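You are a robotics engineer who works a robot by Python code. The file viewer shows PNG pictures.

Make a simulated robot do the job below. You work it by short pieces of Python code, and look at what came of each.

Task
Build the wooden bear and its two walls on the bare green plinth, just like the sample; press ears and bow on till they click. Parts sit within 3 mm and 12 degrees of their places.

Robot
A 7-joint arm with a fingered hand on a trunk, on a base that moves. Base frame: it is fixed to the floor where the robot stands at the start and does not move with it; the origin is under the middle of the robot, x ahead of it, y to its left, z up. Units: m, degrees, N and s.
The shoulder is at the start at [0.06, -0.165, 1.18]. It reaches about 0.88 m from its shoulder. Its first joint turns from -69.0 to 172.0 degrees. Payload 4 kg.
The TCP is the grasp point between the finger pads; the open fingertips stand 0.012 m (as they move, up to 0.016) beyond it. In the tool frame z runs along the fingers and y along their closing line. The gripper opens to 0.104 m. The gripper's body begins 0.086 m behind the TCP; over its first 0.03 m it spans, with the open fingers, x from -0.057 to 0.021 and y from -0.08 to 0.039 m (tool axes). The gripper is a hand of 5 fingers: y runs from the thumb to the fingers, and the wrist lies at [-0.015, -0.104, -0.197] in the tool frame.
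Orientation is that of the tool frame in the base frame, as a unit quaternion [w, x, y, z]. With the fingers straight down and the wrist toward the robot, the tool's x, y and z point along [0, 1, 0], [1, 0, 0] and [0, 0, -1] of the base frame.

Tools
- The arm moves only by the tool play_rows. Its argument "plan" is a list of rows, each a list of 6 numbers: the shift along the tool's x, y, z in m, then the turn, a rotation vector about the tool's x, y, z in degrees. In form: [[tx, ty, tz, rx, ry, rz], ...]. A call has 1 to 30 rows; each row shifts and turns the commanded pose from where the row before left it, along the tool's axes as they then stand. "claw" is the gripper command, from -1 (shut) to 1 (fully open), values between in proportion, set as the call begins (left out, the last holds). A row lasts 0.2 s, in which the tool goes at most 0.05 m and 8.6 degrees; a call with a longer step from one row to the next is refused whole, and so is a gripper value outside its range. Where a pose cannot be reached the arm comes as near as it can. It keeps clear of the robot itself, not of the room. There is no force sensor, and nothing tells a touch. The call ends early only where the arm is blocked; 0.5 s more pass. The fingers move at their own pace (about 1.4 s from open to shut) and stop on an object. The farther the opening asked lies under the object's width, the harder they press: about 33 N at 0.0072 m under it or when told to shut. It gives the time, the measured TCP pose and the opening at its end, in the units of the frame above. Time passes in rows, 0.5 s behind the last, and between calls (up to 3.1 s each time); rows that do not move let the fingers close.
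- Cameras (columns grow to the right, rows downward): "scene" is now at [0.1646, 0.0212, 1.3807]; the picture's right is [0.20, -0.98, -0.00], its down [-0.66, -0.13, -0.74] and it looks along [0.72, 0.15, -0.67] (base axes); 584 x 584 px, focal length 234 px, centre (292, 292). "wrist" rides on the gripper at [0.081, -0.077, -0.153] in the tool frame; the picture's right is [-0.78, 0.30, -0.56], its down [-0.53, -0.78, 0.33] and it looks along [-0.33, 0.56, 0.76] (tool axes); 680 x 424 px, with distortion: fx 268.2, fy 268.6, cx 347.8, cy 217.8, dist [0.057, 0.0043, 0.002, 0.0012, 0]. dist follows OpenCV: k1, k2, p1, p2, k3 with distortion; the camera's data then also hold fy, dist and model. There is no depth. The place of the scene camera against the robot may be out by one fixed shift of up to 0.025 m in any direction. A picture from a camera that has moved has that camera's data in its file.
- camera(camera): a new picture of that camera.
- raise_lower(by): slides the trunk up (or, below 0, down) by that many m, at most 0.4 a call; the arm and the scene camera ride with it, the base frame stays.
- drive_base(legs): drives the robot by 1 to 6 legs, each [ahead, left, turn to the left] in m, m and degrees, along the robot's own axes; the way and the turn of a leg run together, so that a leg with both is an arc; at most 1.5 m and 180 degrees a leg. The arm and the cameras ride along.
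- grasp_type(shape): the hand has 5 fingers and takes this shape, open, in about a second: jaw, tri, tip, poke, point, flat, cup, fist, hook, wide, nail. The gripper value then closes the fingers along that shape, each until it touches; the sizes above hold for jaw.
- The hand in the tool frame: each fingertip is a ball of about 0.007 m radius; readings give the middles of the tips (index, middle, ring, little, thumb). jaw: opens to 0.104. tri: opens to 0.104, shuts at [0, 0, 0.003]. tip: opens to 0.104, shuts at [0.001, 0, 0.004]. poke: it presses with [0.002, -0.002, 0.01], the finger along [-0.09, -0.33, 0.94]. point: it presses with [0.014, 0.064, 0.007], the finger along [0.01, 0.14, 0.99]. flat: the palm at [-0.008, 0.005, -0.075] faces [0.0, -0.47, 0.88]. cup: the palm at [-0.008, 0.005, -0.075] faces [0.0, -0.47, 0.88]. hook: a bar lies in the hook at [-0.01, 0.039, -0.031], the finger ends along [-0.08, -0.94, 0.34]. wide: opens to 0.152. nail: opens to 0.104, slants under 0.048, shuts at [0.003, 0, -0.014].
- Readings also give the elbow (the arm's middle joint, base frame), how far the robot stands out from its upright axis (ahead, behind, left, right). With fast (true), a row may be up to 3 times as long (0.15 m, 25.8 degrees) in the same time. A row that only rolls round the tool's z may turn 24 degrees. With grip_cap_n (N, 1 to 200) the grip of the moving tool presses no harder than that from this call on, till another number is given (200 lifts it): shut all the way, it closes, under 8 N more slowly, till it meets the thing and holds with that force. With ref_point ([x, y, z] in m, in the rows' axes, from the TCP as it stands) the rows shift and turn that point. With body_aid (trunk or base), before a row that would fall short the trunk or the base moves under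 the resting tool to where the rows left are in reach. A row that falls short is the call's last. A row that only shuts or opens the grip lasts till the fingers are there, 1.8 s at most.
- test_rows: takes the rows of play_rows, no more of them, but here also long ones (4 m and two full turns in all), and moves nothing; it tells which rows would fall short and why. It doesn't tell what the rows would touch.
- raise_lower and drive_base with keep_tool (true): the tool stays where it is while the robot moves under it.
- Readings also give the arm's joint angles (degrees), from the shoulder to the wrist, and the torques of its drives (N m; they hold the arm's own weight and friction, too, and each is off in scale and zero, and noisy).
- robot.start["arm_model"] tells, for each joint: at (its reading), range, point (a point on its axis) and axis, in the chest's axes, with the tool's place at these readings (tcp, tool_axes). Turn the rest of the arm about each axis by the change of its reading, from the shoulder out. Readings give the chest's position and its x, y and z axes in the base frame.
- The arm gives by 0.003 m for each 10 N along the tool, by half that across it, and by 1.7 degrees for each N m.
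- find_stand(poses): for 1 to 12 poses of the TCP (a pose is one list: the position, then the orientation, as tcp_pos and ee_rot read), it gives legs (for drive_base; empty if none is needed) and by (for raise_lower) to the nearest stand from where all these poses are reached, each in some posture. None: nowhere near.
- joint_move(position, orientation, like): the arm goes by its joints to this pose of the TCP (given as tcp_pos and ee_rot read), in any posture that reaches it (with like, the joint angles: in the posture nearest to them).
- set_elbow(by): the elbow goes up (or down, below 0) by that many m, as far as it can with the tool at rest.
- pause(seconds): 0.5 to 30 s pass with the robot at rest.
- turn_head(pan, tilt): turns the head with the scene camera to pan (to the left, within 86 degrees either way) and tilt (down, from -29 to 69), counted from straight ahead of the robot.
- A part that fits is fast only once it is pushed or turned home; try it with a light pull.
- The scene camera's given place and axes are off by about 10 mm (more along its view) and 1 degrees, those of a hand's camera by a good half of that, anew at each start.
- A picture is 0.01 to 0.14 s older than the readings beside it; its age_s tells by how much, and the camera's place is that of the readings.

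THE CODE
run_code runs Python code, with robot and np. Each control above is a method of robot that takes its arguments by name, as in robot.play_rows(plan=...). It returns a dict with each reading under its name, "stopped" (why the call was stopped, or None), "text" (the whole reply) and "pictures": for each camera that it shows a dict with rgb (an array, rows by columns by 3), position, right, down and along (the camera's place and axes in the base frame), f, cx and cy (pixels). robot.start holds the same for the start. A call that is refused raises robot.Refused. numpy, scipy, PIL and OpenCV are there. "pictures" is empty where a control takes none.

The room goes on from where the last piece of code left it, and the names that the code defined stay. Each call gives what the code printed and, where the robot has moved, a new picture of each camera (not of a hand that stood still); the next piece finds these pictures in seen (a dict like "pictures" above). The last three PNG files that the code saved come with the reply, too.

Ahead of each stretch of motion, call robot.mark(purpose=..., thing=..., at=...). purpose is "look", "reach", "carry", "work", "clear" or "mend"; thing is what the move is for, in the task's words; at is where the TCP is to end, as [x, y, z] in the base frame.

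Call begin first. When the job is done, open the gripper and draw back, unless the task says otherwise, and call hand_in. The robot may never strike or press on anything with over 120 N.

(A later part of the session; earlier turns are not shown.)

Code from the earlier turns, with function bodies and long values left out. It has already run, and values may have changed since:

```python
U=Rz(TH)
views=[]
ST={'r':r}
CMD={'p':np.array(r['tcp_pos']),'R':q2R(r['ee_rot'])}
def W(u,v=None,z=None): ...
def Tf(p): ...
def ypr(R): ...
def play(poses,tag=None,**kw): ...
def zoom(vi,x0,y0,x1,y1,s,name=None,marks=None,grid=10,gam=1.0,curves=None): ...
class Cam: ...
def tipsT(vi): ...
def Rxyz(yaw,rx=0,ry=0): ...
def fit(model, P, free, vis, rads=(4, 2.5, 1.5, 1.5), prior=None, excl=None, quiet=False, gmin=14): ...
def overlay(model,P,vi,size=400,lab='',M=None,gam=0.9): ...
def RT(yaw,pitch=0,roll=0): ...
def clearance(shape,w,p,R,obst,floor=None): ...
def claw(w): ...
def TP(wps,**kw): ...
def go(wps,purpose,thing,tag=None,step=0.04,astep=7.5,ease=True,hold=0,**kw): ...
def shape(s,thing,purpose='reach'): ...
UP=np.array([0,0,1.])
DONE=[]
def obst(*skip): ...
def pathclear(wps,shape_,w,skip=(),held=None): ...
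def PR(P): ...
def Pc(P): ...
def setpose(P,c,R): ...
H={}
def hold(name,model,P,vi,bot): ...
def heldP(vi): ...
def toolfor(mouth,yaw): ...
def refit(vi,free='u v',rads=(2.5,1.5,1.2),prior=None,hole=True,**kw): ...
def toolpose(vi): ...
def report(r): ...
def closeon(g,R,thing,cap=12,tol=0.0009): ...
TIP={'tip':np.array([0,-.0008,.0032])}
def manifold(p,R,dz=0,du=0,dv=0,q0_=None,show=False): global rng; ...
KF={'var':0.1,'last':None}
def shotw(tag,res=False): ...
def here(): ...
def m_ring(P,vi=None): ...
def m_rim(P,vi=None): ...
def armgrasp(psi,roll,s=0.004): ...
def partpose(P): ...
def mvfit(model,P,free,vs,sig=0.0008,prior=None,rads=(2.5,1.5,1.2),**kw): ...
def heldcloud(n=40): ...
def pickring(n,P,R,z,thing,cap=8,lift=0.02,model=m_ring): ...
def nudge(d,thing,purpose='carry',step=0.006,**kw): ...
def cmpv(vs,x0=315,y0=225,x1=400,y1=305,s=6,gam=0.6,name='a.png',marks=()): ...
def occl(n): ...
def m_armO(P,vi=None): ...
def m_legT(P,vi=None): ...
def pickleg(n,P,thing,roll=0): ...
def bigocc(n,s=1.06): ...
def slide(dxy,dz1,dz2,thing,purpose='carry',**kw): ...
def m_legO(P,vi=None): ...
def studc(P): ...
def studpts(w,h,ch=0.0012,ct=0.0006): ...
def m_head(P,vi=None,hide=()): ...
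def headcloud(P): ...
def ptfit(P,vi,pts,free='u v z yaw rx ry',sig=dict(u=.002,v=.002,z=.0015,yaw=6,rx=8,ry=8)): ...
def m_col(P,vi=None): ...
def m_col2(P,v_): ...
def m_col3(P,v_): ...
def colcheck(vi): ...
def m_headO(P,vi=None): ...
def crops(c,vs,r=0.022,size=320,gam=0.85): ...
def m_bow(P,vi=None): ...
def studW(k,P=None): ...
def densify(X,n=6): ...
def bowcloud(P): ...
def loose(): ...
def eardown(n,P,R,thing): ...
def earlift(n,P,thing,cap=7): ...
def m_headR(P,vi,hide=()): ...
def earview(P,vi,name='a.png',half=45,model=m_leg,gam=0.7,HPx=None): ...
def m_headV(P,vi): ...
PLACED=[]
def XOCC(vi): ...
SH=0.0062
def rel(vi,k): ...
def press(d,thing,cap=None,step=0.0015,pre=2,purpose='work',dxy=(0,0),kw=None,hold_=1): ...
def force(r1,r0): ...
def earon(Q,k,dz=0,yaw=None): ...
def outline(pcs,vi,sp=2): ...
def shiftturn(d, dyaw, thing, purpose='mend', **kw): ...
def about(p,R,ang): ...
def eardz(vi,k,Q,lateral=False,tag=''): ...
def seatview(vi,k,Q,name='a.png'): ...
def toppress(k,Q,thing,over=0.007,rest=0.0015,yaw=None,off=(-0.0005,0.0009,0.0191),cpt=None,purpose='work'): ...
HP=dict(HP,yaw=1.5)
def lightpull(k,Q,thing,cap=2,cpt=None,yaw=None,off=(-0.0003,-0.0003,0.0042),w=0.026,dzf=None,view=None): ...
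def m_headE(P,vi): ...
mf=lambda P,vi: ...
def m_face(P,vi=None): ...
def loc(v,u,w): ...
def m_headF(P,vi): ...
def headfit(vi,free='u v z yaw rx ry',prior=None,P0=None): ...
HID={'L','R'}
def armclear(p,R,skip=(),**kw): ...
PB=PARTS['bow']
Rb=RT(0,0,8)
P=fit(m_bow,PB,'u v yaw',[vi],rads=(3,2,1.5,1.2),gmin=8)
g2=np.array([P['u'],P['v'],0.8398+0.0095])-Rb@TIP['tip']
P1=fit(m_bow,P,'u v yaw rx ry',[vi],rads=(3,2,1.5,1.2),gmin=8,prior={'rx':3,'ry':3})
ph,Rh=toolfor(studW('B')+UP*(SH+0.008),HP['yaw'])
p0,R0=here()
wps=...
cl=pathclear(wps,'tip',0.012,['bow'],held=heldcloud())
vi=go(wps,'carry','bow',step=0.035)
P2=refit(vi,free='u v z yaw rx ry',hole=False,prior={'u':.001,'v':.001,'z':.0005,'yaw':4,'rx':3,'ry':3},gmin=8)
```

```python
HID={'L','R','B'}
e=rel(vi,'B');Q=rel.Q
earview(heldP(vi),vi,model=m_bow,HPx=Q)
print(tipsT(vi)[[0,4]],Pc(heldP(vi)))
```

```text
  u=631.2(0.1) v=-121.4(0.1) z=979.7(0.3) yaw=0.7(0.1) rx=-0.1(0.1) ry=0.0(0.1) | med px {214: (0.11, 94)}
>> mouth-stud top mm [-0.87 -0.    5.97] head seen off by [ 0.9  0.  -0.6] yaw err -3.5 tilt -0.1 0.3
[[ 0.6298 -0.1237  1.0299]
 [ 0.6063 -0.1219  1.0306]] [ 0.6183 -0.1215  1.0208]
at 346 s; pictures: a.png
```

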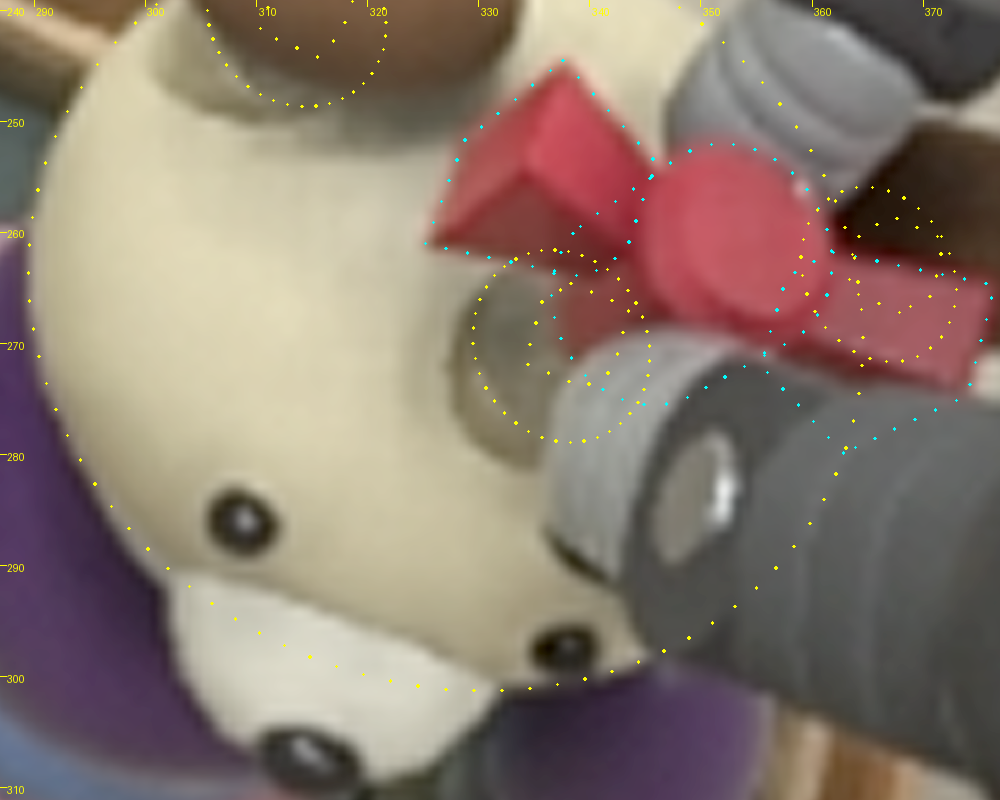

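```python
KWB=dict(free='u v z yaw rx ry',hole=False,prior={'u':.001,'v':.001,'z':.0004,'yaw':4,'rx':2,'ry':2},gmin=8)
vi=shiftturn([0.0007,0,-0.0042],3.5,'bow',**KWB)
e=rel(vi,'B');Q=rel.Q
earview(heldP(vi),vi,model=m_bow,HPx=Q)
```

```text
t 346.6 w 0.0078 q [113.9, 62.1, -118.8, 126.4, -119.7, 57.2, -101.5]
v215    pose [ 0.6218 -0.1252  1.0302] [-0.1 -0.5  8.3] err mm [ 0.3 -1.3 -1.3] K 0.56 DV [0.3 0.1 0.9]
  u=619.6(0.3) v=-121.9(0.2) z=1017.7(0.3) yaw=0.5(0.6) rx=-0.1(0.9) ry=-0.0(1.0) | med px {215: (0.11, 39)}
   slip mm [0.06 0.04 0.06] deg [np.float64(0.0), np.float64(-0.5), np.float64(-0.1)]
   in hand: origin [ 1.5 -2.1 13. ] mouth [ 1.5 -2.1 13. ]
  u=631.4(0.1) v=-121.2(0.1) z=980.0(0.3) yaw=0.8(0.1) rx=-0.0(0.1) ry=-0.1(0.2) | med px {215: (0.09, 86)}
>> mouth-stud top mm [ 0.18 -0.49  2.58] head seen off by [ 1.2  0.2 -0.3] yaw err -0.2 tilt -0.1 -0.0
at 347 s; pictures: scene, wrist, a.png
```

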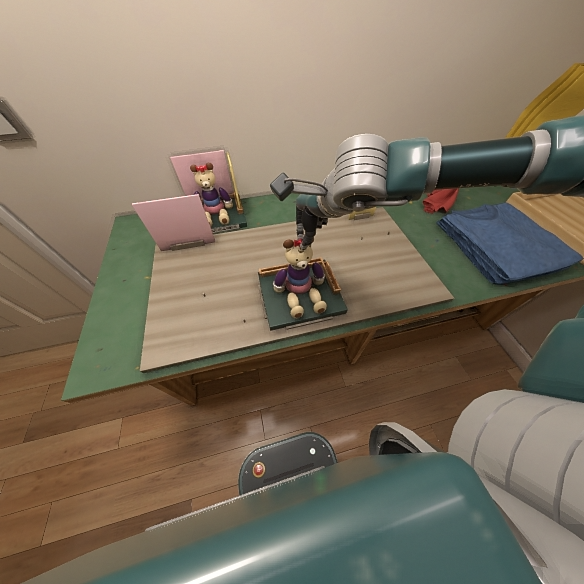

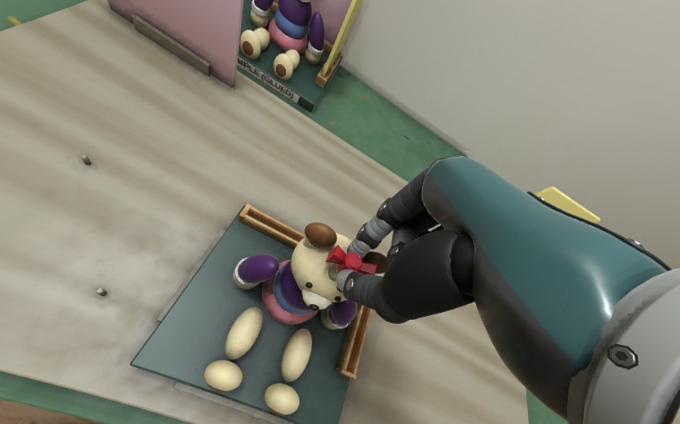

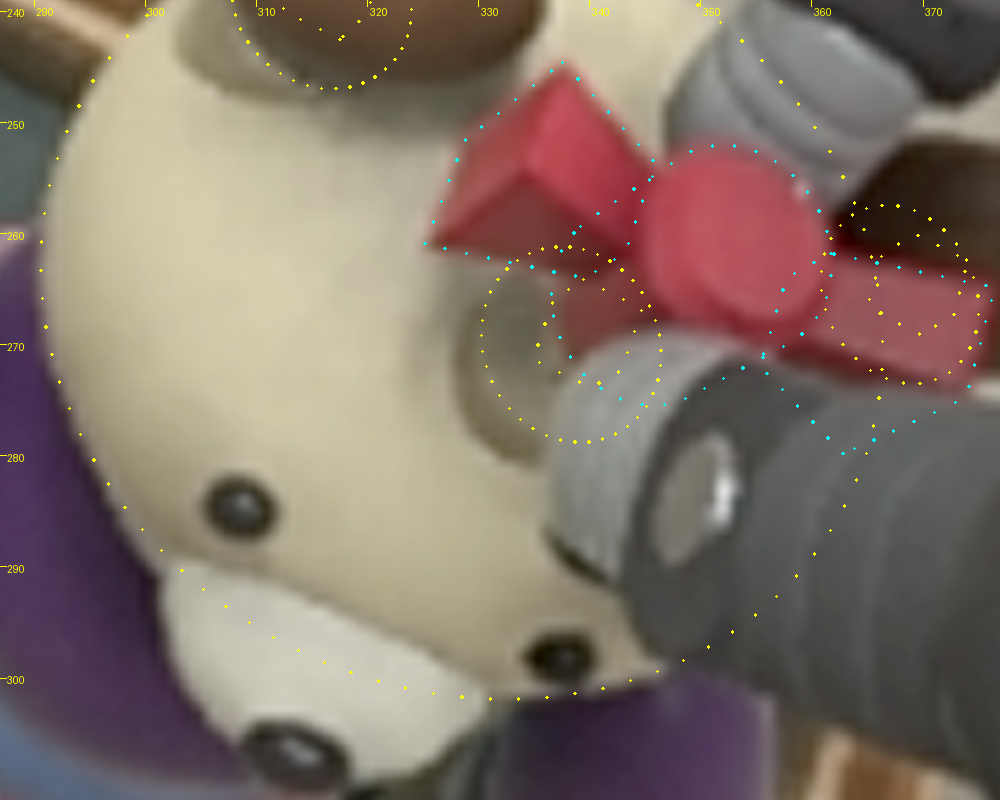

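```python
vi=slide([-0.0001,0.0002],-0.002,-0.0068,'bow',**KWB)
e=rel(vi,'B');Q=rel.Q
earview(heldP(vi),vi,model=m_bow,HPx=Q)
```

```text
t 347.5 w 0.0078 q [112.9, 61.8, -119.0, 126.4, -121.1, 56.8, -100.5]
v216    pose [ 0.6201 -0.1224  1.0245] [-0.2 -0.5  8.4] err mm [-1.4  2.1  0.5] K 0.39 DV [ 0.1 -0.4 -0.4]
  u=618.1(0.3) v=-119.4(0.2) z=1012.1(0.4) yaw=1.0(0.6) rx=-1.4(0.9) ry=-0.7(1.0) | med px {216: (0.13, 40)}
   slip mm [ 0.15 -0.4   0.14] deg [np.float64(-1.4), np.float64(-0.7), np.float64(0.6)]
   in hand: origin [ 1.1 -2.  12.8] mouth [ 1.1 -2.  12.8]
  u=630.0(0.1) v=-119.9(0.1) z=980.9(0.3) yaw=0.4(0.1) rx=-0.1(0.1) ry=0.1(0.2) | med px {216: (0.1, 87)}
>> mouth-stud top mm [ 0.08  0.47 -3.92] head seen off by [-0.3  1.5  0.6] yaw err 0.6 tilt -1.4 -0.7
at 348 s; pictures: scene, wrist, a.png
```

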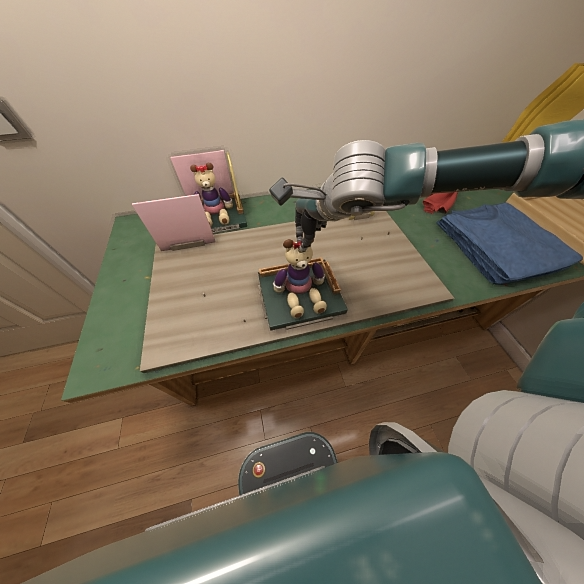

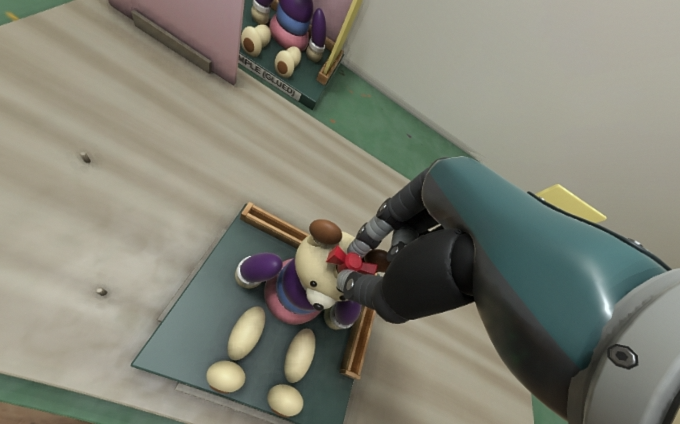

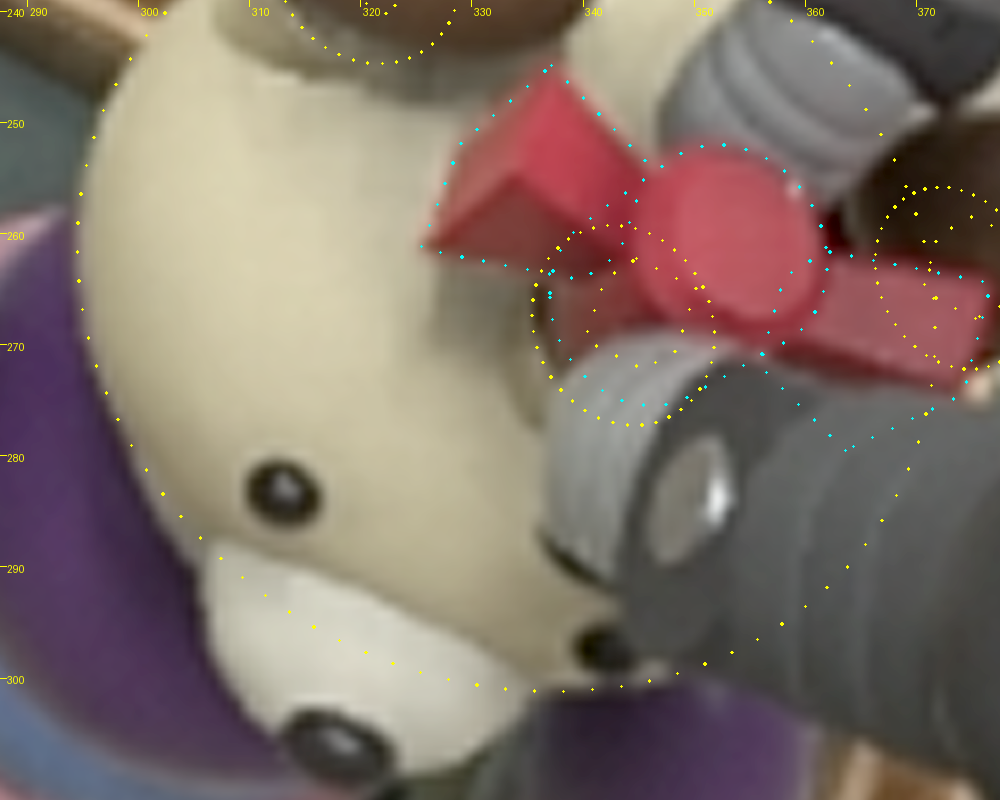

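```python
p0,R0=here();R1=RT(0,0,0)
seat=studW('B')
gtop=seat+[-0.003,0,0.0162+0.002+0.007+0.003]-R1@np.array([0.0008,-0.0005,0.0045])
print(p0,gtop)
wps=[(p0+UP*0.008,R0),(gtop,R1)]
pathclear(wps,'tip',0.02,['bow','headtop'])
L=[(W(p0),U@R0)]*2+TP(wps,step=0.007,astep=5,ease=False)
robot.mark(purpose='work',thing='bow',at=[float(x) for x in L[-1][0]])
r=play(L,claw=claw(0.020));vi=shotw('bow on stud');ST['last']=dict(H);H.clear();DONE.append('bow')
print(r['fingertips'][0],r['fingertips'][4])
def bowon(Q,dz=0): 
    R=PR(Q);return setpose(dict(PB,yaw=Q['yaw']),studW('B',Q)+R@[0,0,dz],R)
def bowdz(vi,k,Q):
    def me(P,vi_): return m_bow(setpose(bowon(Q),Pc(bowon(Q,P['dz']))+[P['du'],P['dv'],0],PR(Q)@Rxyz(P['yaw'])),vi_)
    return fit(me,{'dz':0.001,'du':0,'dv':0,'yaw':0},'dz du dv yaw',[vi],rads=(3,2,1.5,1.2),gmin=6,prior={'du':0.0002,'dv':0.0002,'yaw':4})
def bowview(vi,k,Q,name='a.png'):
    c=Cam(vi)(Pc(bowon(Q)))[0];zoom(vi,c[0]-45,c[1]-40,c[0]+45,c[1]+30,11,name,marks=[(outline(m_bow(bowon(Q)),vi),'cyan'),(outline(m_head(Q),vi),'yellow')],gam=0.7)
PLACED0=list(PLACED);PLACED=PLACED0+[(p[0],p[1],{}) for p in m_bow(bowon(HP,0.001))]
Q=headfit(vi);F=bowdz(vi,'B',Q);bowview(vi,'B',Q)
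```

```text
[ 0.621  -0.1236  1.0242] [ 0.6158 -0.1223  1.0419]
clearance (np.float64(0.006), 'earR', array([ 0.621, -0.124,  1.029]))
t 349.9 w 0.0184 q [117.0, 56.9, -119.5, 128.0, -120.5, 65.5, -99.6]
v217    pose [ 0.6172 -0.123   1.0415] [-0.1  0.4  0.1] err mm [ 1.5 -0.8 -0.3] K 0.26 DV [ 0.1 -0.3  0.8]
[0.0002, 0.0181, 0.0053] [-0.0002, -0.0191, 0.0025]
  u=631.6(0.1) v=-121.8(0.1) z=980.0(0.2) yaw=0.3(0.1) rx=0.0(0.1) ry=-0.1(0.2) | med px {217: (0.09, 93)}
  dz=1.4(0.3) du=0.0(0.2) dv=0.2(0.2) yaw=-0.6(0.4) | med px {217: (0.11, 45)}
at 350 s; pictures: scene, wrist, a.png
```

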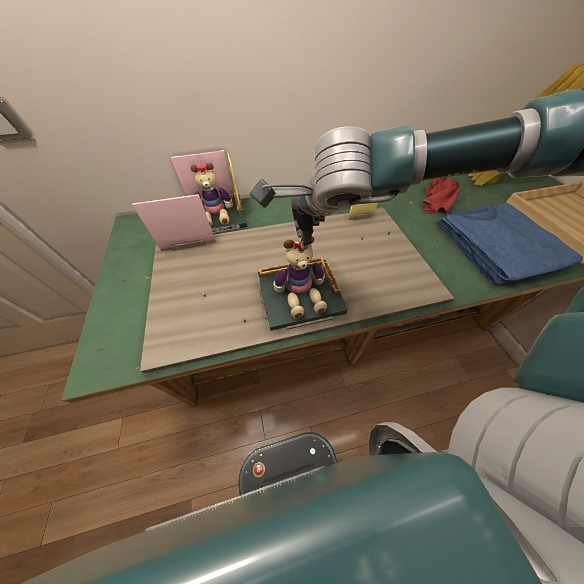

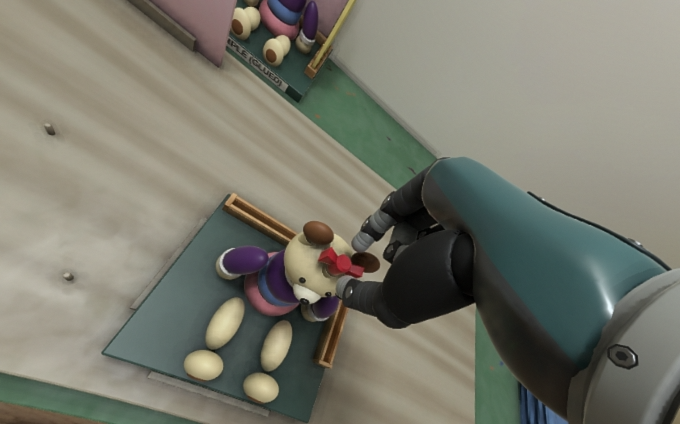

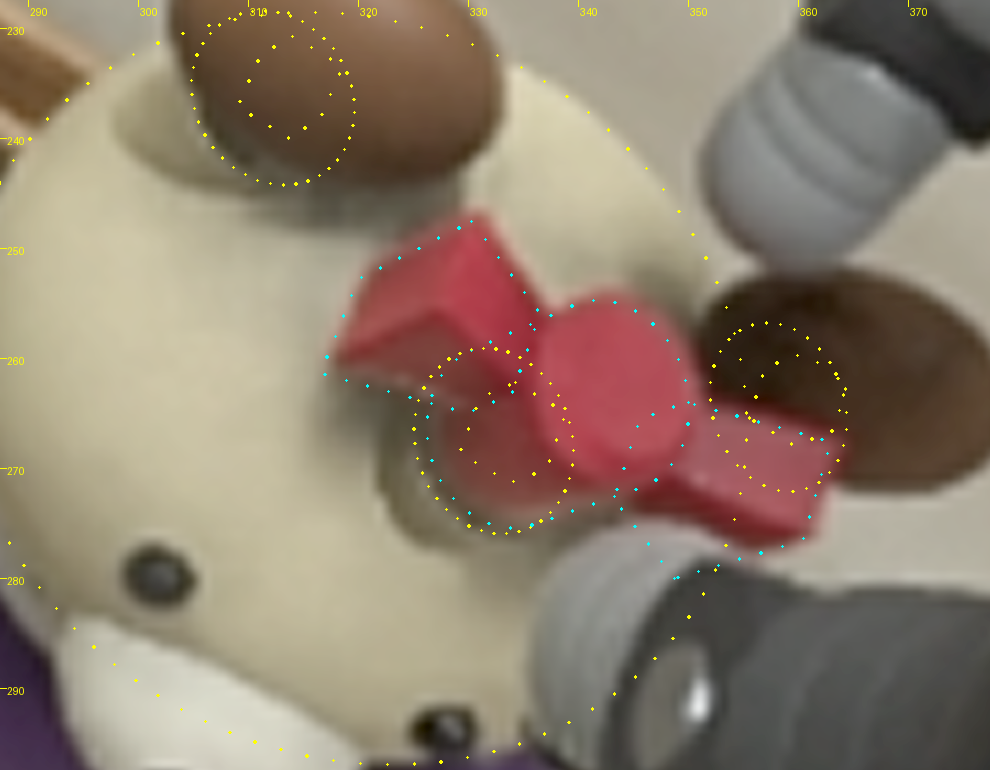

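```python
vi=press(0.002,'bow',cap=33,pre=2,step=0.001,hold_=0);r_free=ST['r']
Q=headfit(vi);F=bowdz(vi,'B',Q);bowview(vi,'B',Q)
top=studW('B',Q)+UP*(0.0162+F['dz']);print(((tipsT(vi)[[0,4]]-top)*1000).round(1))
```

```text
t 351.6 w 0.0002 q [116.7, 56.8, -119.6, 127.9, -120.8, 65.4, -99.4]
v218    pose [ 0.616  -0.1213  1.04  ] [-0.1  0.2  0.2] err mm [-0.1  1.2  0.3] K 0.3 DV [ 0.1 -0.2 -0.8]
   give mm [-0.1  1.2  0.3] reading [ 0.3  1.  -0.8] [11.92, -3.42, 6.02, -0.94, -0.7, -0.24, 0.0] 0.0002 [0.0055, -0.0163, -0.0055] [-0.0084, -0.0031, -0.0539] [-0.0062, 0.008, -0.0042]
  u=630.1(0.1) v=-120.0(0.1) z=980.4(0.3) yaw=0.3(0.2) rx=-0.0(0.1) ry=-0.1(0.2) | med px {218: (0.11, 86)}
  dz=0.8(0.4) du=0.1(0.2) dv=0.2(0.2) yaw=-1.6(0.5) | med px {218: (0.19, 44)}
[[-18.4   4.2  19.3]
 [  5.9  -7.5  18. ]]
at 352 s; pictures: scene, wrist, a.png
```

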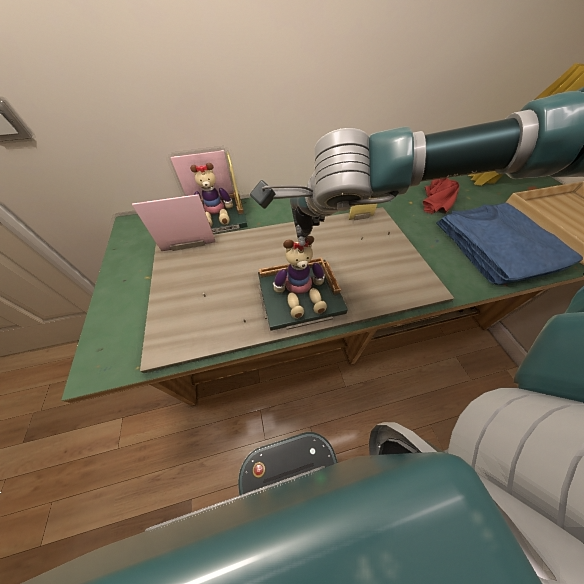

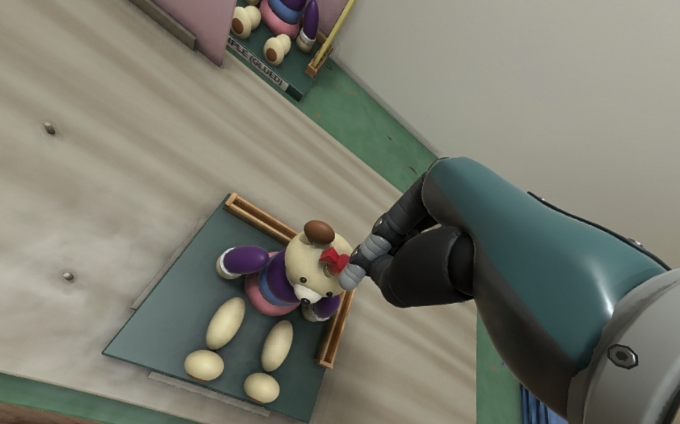

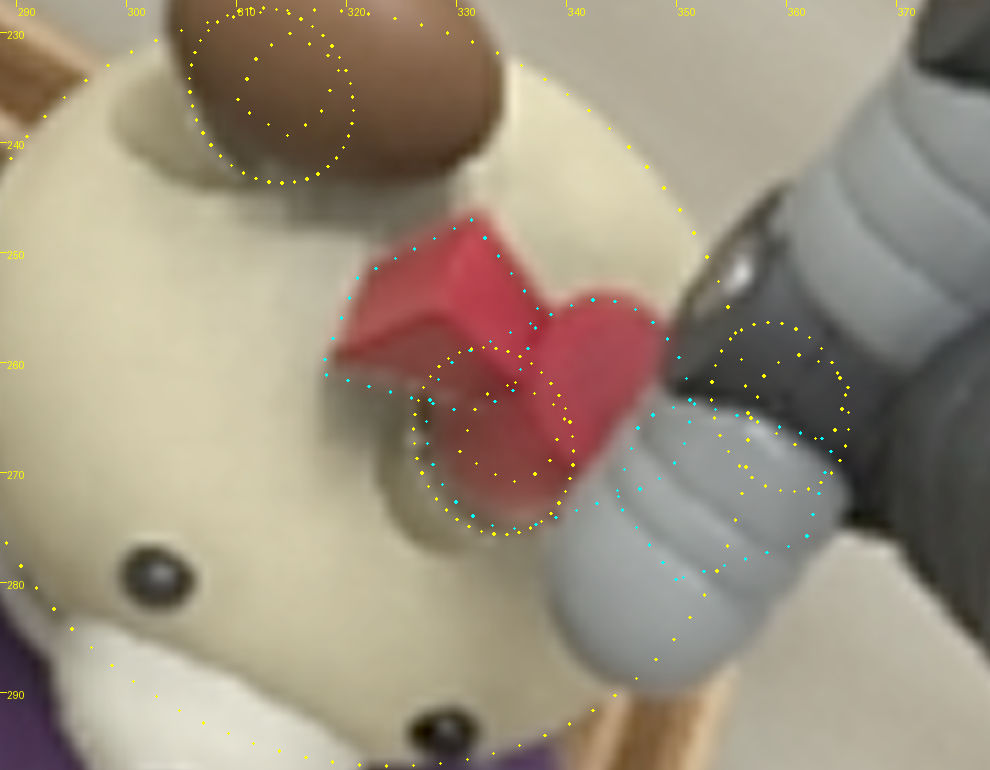

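```python
for v in range(186,211):
    p,R=toolpose(v);t=(tipsT(v)-p)@R
    print(v,views[v].get('tag'),p.round(4),(t[[0,1,4]]*1000).round(1).tolist())
```

```text
186 right ear [ 0.6362 -0.1426  1.0203] [[8.4, 7.4, 4.3], [-9.2, 9.9, 3.1], [0.6, -12.9, 2.5]]
187 right ear released [ 0.6367 -0.1412  1.0168] [[9.0, 19.5, 4.0], [-8.1, 20.5, 2.7], [0.4, -20.6, 2.6]]
188 right ear [ 0.6343 -0.1458  1.0383] [[9.0, 19.5, 4.0], [-8.1, 20.5, 2.7], [0.4, -20.6, 2.6]]
189 right ear pressed [ 0.6356 -0.1452  1.0326] [[8.7, 1.4, 4.1], [-9.2, -0.2, 1.5], [-0.1, 0.3, 0.4]]
190 right ear pressed [ 0.6362 -0.1451  1.0325] [[9.6, 1.1, 2.9], [-9.2, -0.2, 1.5], [-0.1, 0.3, 0.4]]
191 right ear [ 0.6353 -0.1445  1.0366] [[8.9, 20.3, 3.9], [-8.6, 20.4, 4.6], [0.1, -21.4, 1.9]]
192 right ear [ 0.6365 -0.1442  1.0184] [[8.9, 20.3, 3.9], [-8.6, 20.4, 4.6], [0.1, -21.4, 1.9]]
193 right ear pinched [ 0.6365 -0.1441  1.0183] [[8.3, 9.6, 5.6], [-8.2, 11.0, 3.7], [-0.3, -13.9, 3.9]]
194 right ear pressed [ 0.6367 -0.1441  1.0232] [[8.3, 9.6, 5.6], [-8.2, 11.0, 3.7], [-0.3, -13.9, 3.9]]
195 right ear let go [ 0.6348 -0.1436  1.0192] [[9.4, 20.6, 5.2], [-7.6, 22.6, 3.9], [-0.2, -22.3, 3.7]]
196 left ear [ 0.8534 -0.0789  0.8868] [[9.4, 20.6, 5.2], [-7.6, 22.6, 3.9], [-0.2, -22.3, 3.7]]
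197 left ear [ 0.8533 -0.0785  0.8522] [[9.4, 20.6, 5.2], [-7.6, 22.6, 3.9], [-0.2, -22.3, 3.7]]
198 left ear gripped [ 0.8536 -0.0786  0.8526] [[8.7, 11.4, 3.2], [-8.7, 12.9, 3.3], [-0.3, -11.5, 2.2]]
199 left ear [ 0.8533 -0.0808  0.8756] [[8.7, 11.4, 3.2], [-8.7, 12.9, 3.3], [-0.3, -11.5, 2.2]]
200 left ear [ 0.6329 -0.0953  1.0321] [[8.7, 11.4, 3.2], [-8.7, 12.9, 3.3], [-0.3, -11.5, 2.2]]
201 left ear [ 0.6337 -0.0948  1.0286] [[8.7, 11.4, 3.2], [-8.7, 12.9, 3.3], [-0.3, -11.5, 2.2]]
202 left ear [ 0.6358 -0.0949  1.02  ] [[8.7, 11.4, 3.2], [-8.7, 12.9, 3.3], [-0.3, -11.5, 2.2]]
203 left ear [ 0.6358 -0.0984  1.0388] [[8.7, 19.0, 3.1], [-9.8, 19.8, 4.0], [0.6, -20.3, 3.9]]
204 left ear pressed [ 0.6349 -0.0944  1.0336] [[9.2, 4.4, 4.8], [-10.0, 1.9, 2.2], [0.9, 1.6, 1.7]]
205 left ear [ 0.6346 -0.0959  1.0363] [[9.0, 20.1, 3.8], [-9.0, 20.1, 3.9], [-0.0, -20.3, 3.6]]
206 left ear [ 0.6363 -0.0975  1.018 ] [[9.0, 20.1, 3.8], [-9.0, 20.1, 3.9], [-0.0, -20.3, 3.6]]
207 left ear pinched [ 0.6364 -0.0966  1.0187] [[9.2, 10.1, 4.3], [-8.8, 10.4, 3.7], [-0.1, -15.1, 2.9]]
208 left ear pressed [ 0.6363 -0.0966  1.0207] [[7.7, 10.4, 3.2], [-8.8, 10.4, 3.7], [-0.1, -15.1, 2.9]]
209 left ear let go [ 0.6363 -0.096   1.0185] [[9.1, 21.0, 4.6], [-8.8, 19.5, 4.2], [0.4, -22.4, 3.2]]
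210 bow [ 0.7205 -0.2645  0.8923] [[9.1, 21.0, 4.6], [-9.2, 21.2, 4.4], [0.0, -21.3, 3.5]]
at 352 s; pictures: none, as the robot has not moved
```

```python
shape('poke','bow',purpose='work')
vi=shotw('poke')
Q=headfit(vi);F=bowdz(vi,'B',Q);bowview(vi,'B',Q)
top=studW('B',Q)+UP*(0.0162+F['dz']);print(((tipsT(vi)-top)*1000).round(1))
```

```text
poke 0.0002 [[0.0017, 0.0059, 0.0051], [-0.0092, -0.0044, -0.0418], [-0.0246, -0.0065, -0.0529], [-0.0377, -0.009, -0.0566], [0.0108, 0.0015, -0.0387]]
v219    pose [ 0.6171 -0.1213  1.0405] [-0.1  0.5  0.2] err mm [1.  1.1 0.7] K 0 DV [ 0.3 -1.  -0.3]
  u=631.6(0.1) v=-120.1(0.1) z=980.6(0.3) yaw=0.3(0.2) rx=-0.0(0.1) ry=-0.1(0.2) | med px {219: (0.12, 84)}
  dz=0.9(0.8) du=0.3(0.4) dv=0.2(0.3) yaw=-0.2(0.8) | med px {219: (0.14, 35)}
[[  3.5   0.5   8.9]
 [ -7.2 -10.5  55.7]
 [ -9.4 -26.   66.7]
 [-12.  -39.1  70.4]
 [ -1.2   9.5  52.7]]
at 353 s; pictures: scene, wrist, a.png
```

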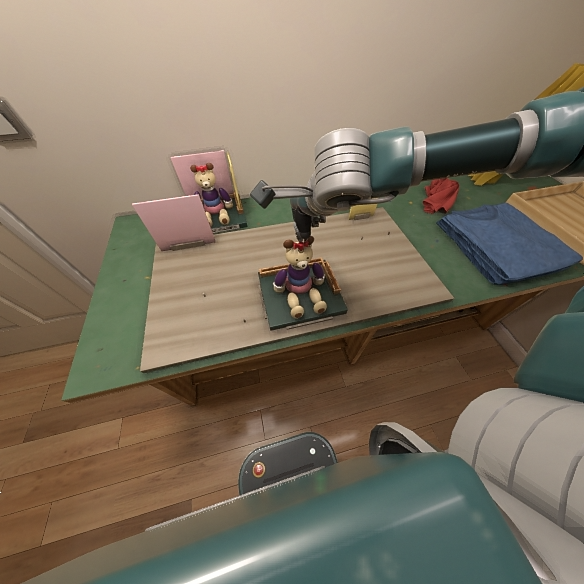

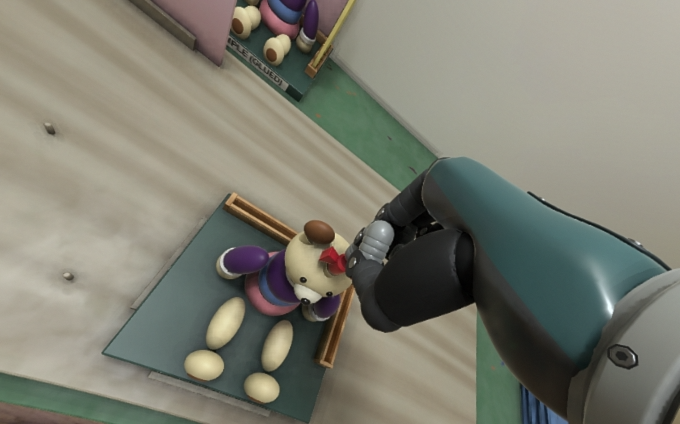

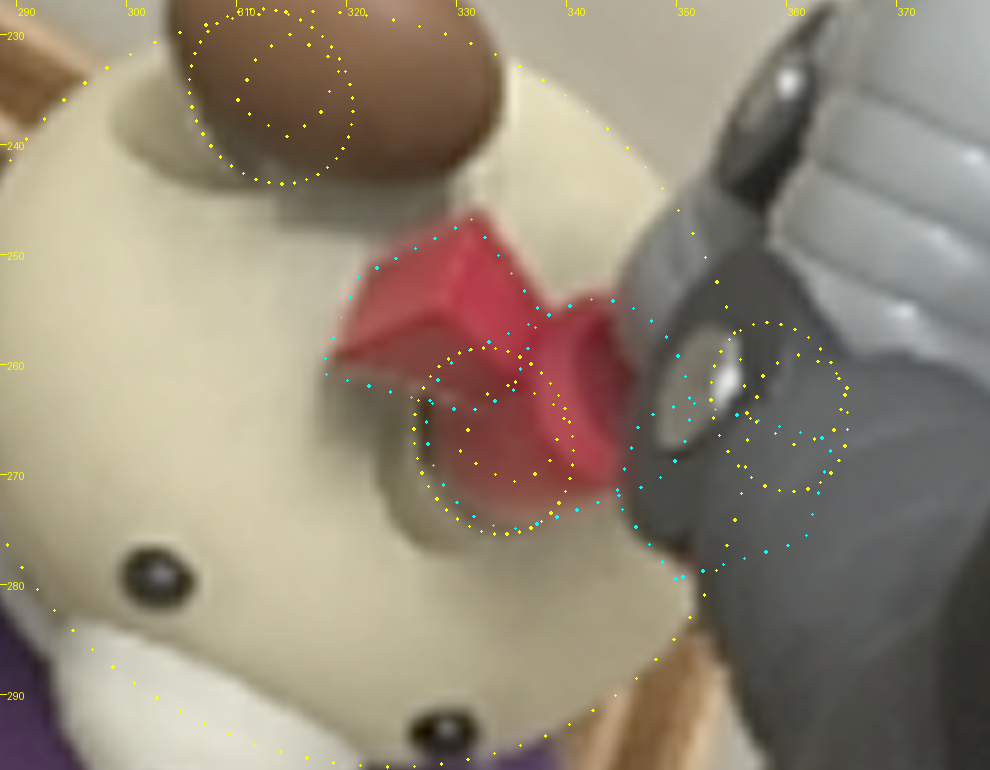

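```python
r_free=ST['r'];p0,R0=here();print(p0)
a=p0+[-0.003,-0.0002,-0.0005]
L=[(W(a),U@R0)]+[(W(a-UP*0.0015*(i+1)),U@R0) for i in range(7)];L+=[L[-1]]
robot.mark(purpose='work',thing='bow',at=[float(x) for x in L[-1][0]])
r=play(L);c,Rc=CMD['p'].copy(),CMD['R'].copy();var=KF['var'];vi=shotw('bow pressed')
CMD['p'],CMD['R']=c,Rc;KF['var']=var;KF['last']=(c.copy(),Rc.copy())
print('give',((toolpose(vi)[0]-Tf(c))*1000).round(1),'force',force(r,r_free),r['fingertips'][0])
Q=headfit(vi);F=bowdz(vi,'B',Q);bowview(vi,'B',Q)
top=studW('B',Q)+UP*(0.0162);print(((tipsT(vi)[0]-top)*1000).round(1))
```

```text
[ 0.6162 -0.1225  1.0398]
t 355.6 w 0.0002 q [115.9, 57.1, -119.7, 128.3, -121.9, 65.2, -99.0]
v220    pose [ 0.6145 -0.1231  1.035 ] [-0.1  0.4  0.1] err mm [ 1.3 -0.4  6.2] K 0.29 DV [ 0.3 -0.2  1. ]
give [ 1.3 -0.4  6.2] force [-0.7 -0.1 12.1] [0.0025, -0.0029, 0.0015]
  u=631.0(0.1) v=-121.4(0.1) z=980.3(0.3) yaw=-0.3(0.2) rx=-0.4(0.2) ry=-1.9(0.2) | med px {220: (0.13, 89)}
  dz=-0.4(0.3) du=-0.0(0.2) dv=-0.0(0.1) yaw=-0.4(0.5) | med px {220: (0.18, 43)}
[-6.4  0.6  8.5]
at 356 s; pictures: scene, wrist, a.png
```

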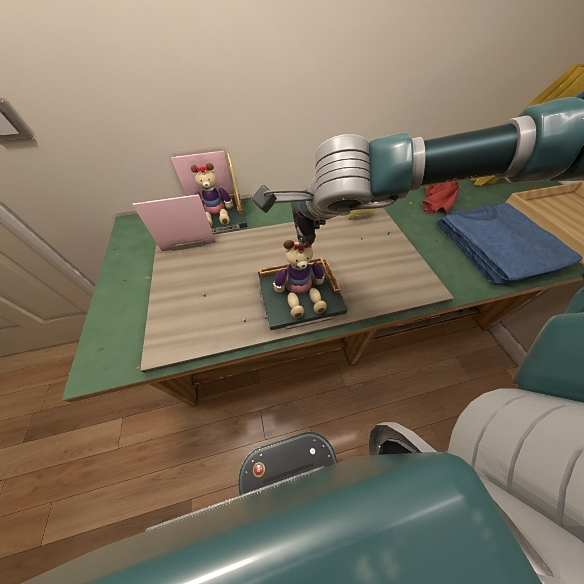

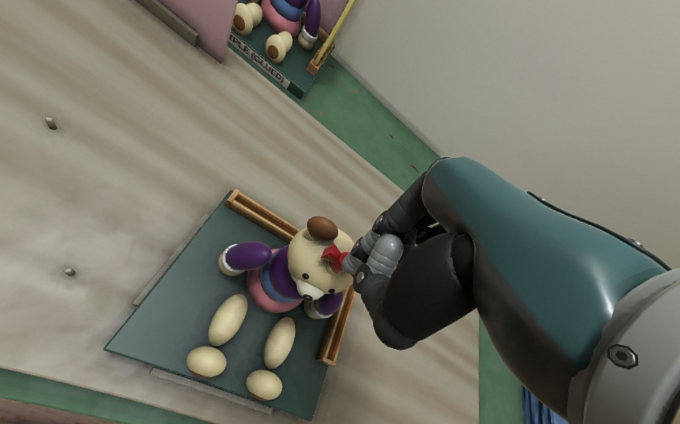

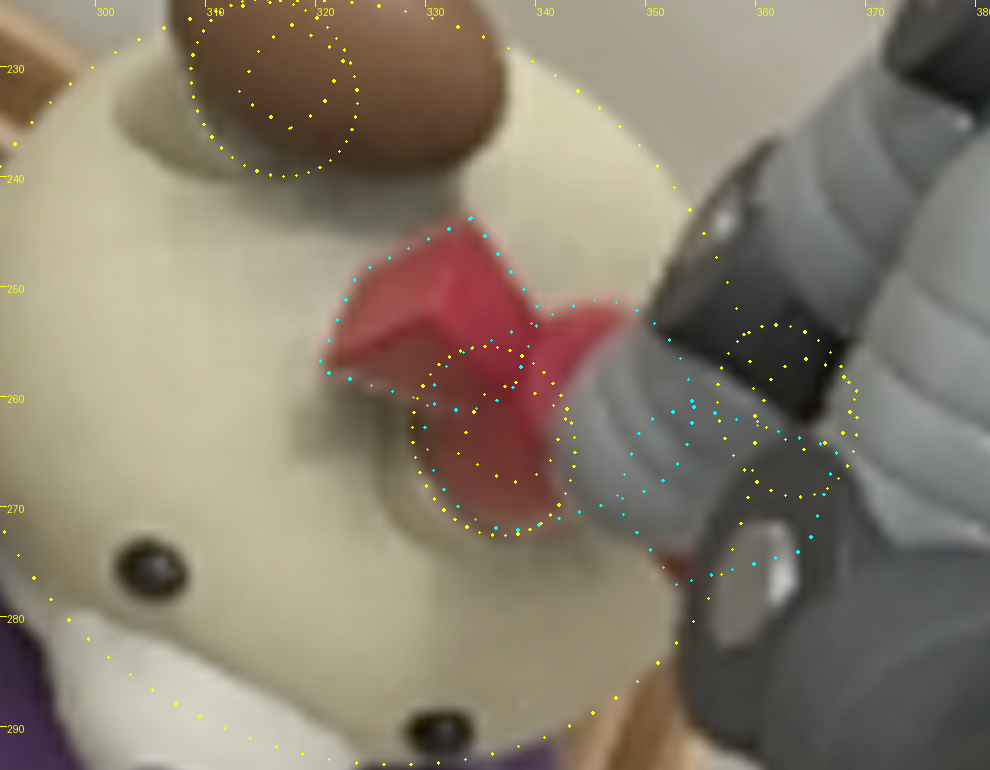

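```python
p0,R0=here()
vi=go([(p0+UP*0.008,R0),(np.array([seat[0]+0.0005,seat[1]-0.0003,1.046]),R0)],'work','bow',step=0.006,ease=False)
Q=headfit(vi);F=bowdz(vi,'B',Q);bowview(vi,'B',Q)
```

```text
t 356.8 w 0.0002 q [117.1, 56.6, -118.6, 127.2, -118.9, 66.0, -100.8]
v221    pose [ 0.618  -0.1223  1.0463] [-0.  -0.2 -0.1] err mm [-0.7 -0.6  0.3] K 0.29 DV [-0.   0.4  0.3]
  u=630.3(0.1) v=-121.4(0.1) z=980.1(0.3) yaw=-0.2(0.2) rx=-0.2(0.1) ry=-0.1(0.2) | med px {221: (0.12, 87)}
  dz=-0.5(0.4) du=-0.0(0.2) dv=-0.1(0.1) yaw=-0.8(0.4) | med px {221: (0.2, 48)}
at 357 s; pictures: scene, wrist, a.png
```

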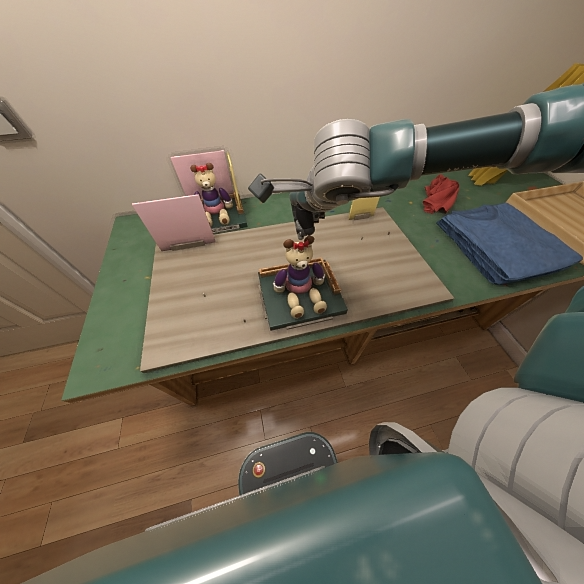

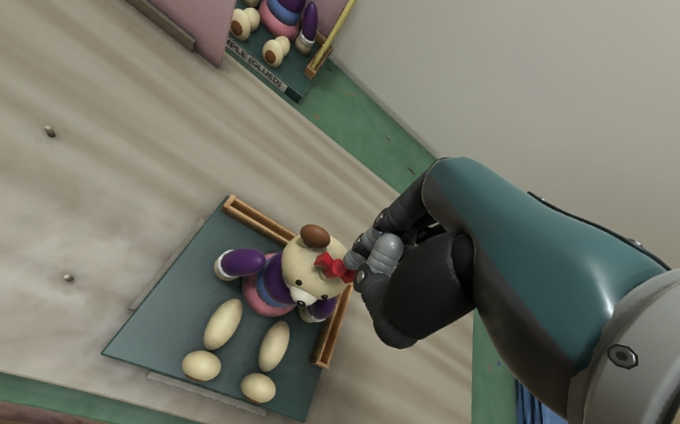

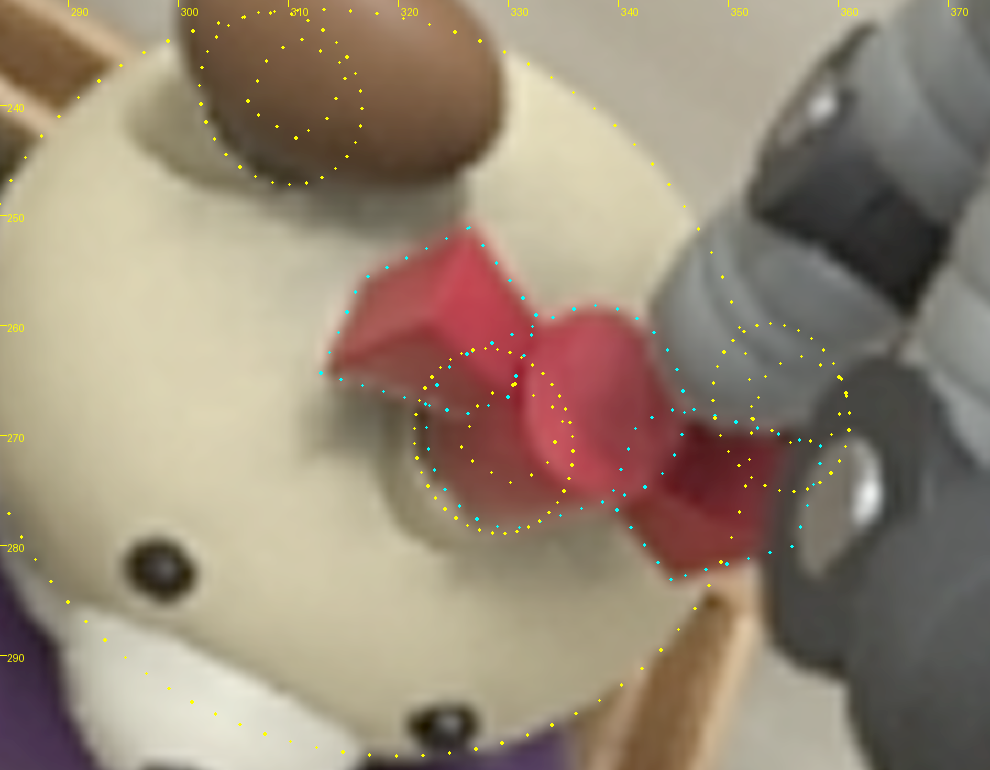

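```python
shape('tip','bow',purpose='work')
R1=RT(0,0,0);g=studW('B',Q)+UP*0.0105-R1@TIP['tip']
p0,R0=here();print(p0,g)
print(clearance('tip',0.022,g,R1,obst('bow','headtop')))
# fingers narrow first while the hand starts down slowly
L=[(W(p0+(g-p0)*t),U@R1) for t in (0.03,0.08,0.16,0.3,0.5,0.75,1.0)]
robot.mark(purpose='work',thing='bow',at=[float(x) for x in W(g)])
r=play(L,claw=claw(0.020));vi=shotw('bow')
Q=headfit(vi);bowview(vi,'B',Q);print(((tipsT(vi)[[0,4]]-studW('B',Q))*1000).round(1))
```

```text
tip 0.0954 [[-0.0005, 0.0557, 0.0031], [-0.0092, -0.0038, -0.047], [-0.0252, -0.0075, -0.0551], [-0.0368, -0.0093, -0.062], [0.0007, -0.0573, 0.0018]]
[ 0.6186 -0.1219  1.0461] [ 0.6191 -0.1212  1.0226]
(np.float64(0.0037689660601283584), 'head')
t 359.7 w 0.0215 q [113.7, 56.2, -119.6, 127.2, -123.4, 64.7, -98.4]
v222    pose [ 0.6197 -0.1217  1.0218] [-0.1 -0.1 -0.2] err mm [ 0.6 -0.5 -0.8] K 0.25 DV [ 0.3 -0.1  0.5]
  u=631.7(0.1) v=-121.6(0.1) z=980.0(0.3) yaw=-0.3(0.1) rx=-0.1(0.1) ry=-0.1(0.2) | med px {222: (0.09, 80)}
[[ 16.8   1.    9.7]
 [-18.4  -0.1  10.3]]
at 360 s; pictures: scene, wrist, a.png
```

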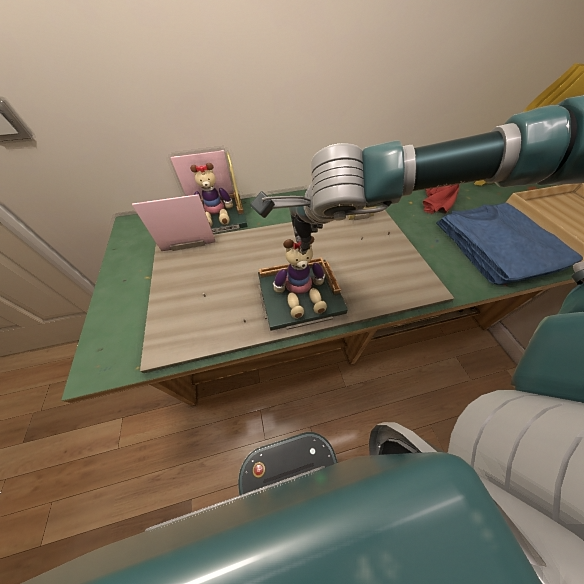

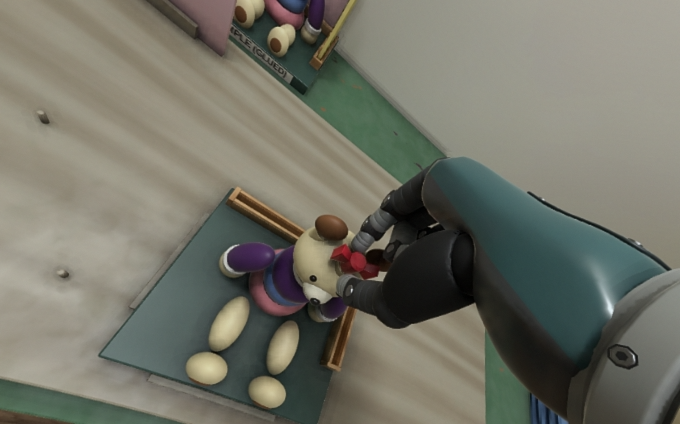

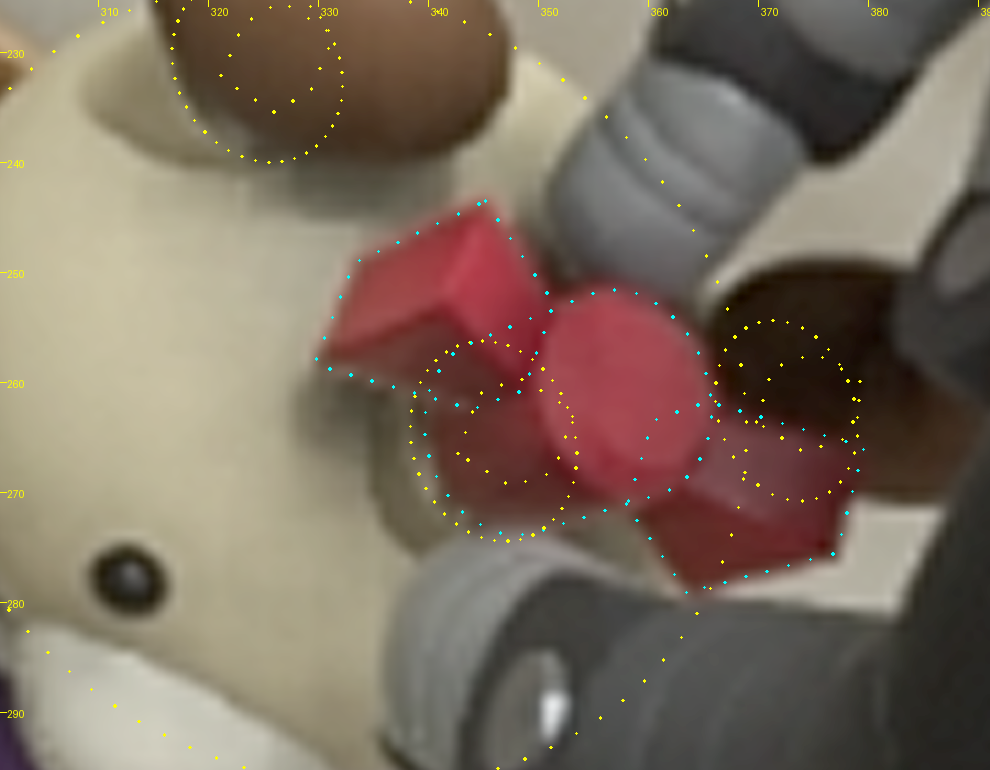

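```python
p0,R0=here()
robot.mark(purpose='work',thing='bow',at=[float(x) for x in W(p0+UP*0.003)])
r=robot.play_rows(plan=[[0.]*6],claw=-1,grip_cap_n=2.5);ST['r']=r;report(r);v0=shotw('bow pinched');print(r['fingertips'][0],r['fingertips'][4])
Q0=headfit(v0);bowdz(v0,'B',Q0);bowview(v0,'B',Q0,'b.png')
vi=press(-0.0032,'bow',pre=0,step=0.0011,hold_=0);print('force',force(ST['r'],r))
Q1=headfit(vi,prior={'z':0.002,'u':0.001,'v':0.001,'yaw':3,'rx':2,'ry':2});F=bowdz(vi,'B',Q1);bowview(vi,'B',Q1)
```

```text
t 360.8 w 0.0098 q [113.7, 56.2, -119.6, 127.2, -123.4, 64.7, -98.4]
v223    pose [ 0.6197 -0.1217  1.0218] [-0.1 -0.1 -0.2] err mm [ 0.5 -0.4 -0.6] K 0 DV [ 0.3 -0.   0.6]
[0.0009, 0.0123, 0.0039] [-0.0004, -0.012, 0.0023]
  u=631.8(0.1) v=-121.8(0.1) z=980.1(0.3) yaw=-0.4(0.1) rx=0.0(0.1) ry=-0.1(0.2) | med px {223: (0.11, 85)}
  dz=0.1(0.3) du=-0.1(0.2) dv=0.0(0.1) yaw=-0.9(0.6) | med px {223: (0.17, 40)}
t 361.7 w 0.0089 q [114.1, 56.2, -119.3, 127.2, -122.8, 65.1, -98.7]
v224    pose [ 0.6184 -0.1201  1.0269] [-0.1 -0.1 -0.1] err mm [-0.8  1.3  1.3] K 0.25 DV [-0.  -0.3 -0.6]
   give mm [-0.8  1.3  1.3] reading [-0.6  0.5  1.2] [13.24, -2.43, 6.52, -0.28, -0.62, -0.17, 0.05] 0.0089 [0.0009, 0.0123, 0.0039] [-0.0092, -0.0029, -0.0518] [-0.0004, -0.012, 0.0023]
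force [ 2.3  0.4 -2.6]
  u=630.0(0.1) v=-120.4(0.2) z=984.2(0.5) yaw=-0.7(0.1) rx=-0.1(0.2) ry=1.3(0.4) | med px {224: (0.11, 91)}
  dz=0.4(0.3) du=-0.1(0.2) dv=0.0(0.2) yaw=-0.9(0.6) | med px {224: (0.17, 38)}
at 362 s; pictures: scene, wrist, b.png, a.png
```

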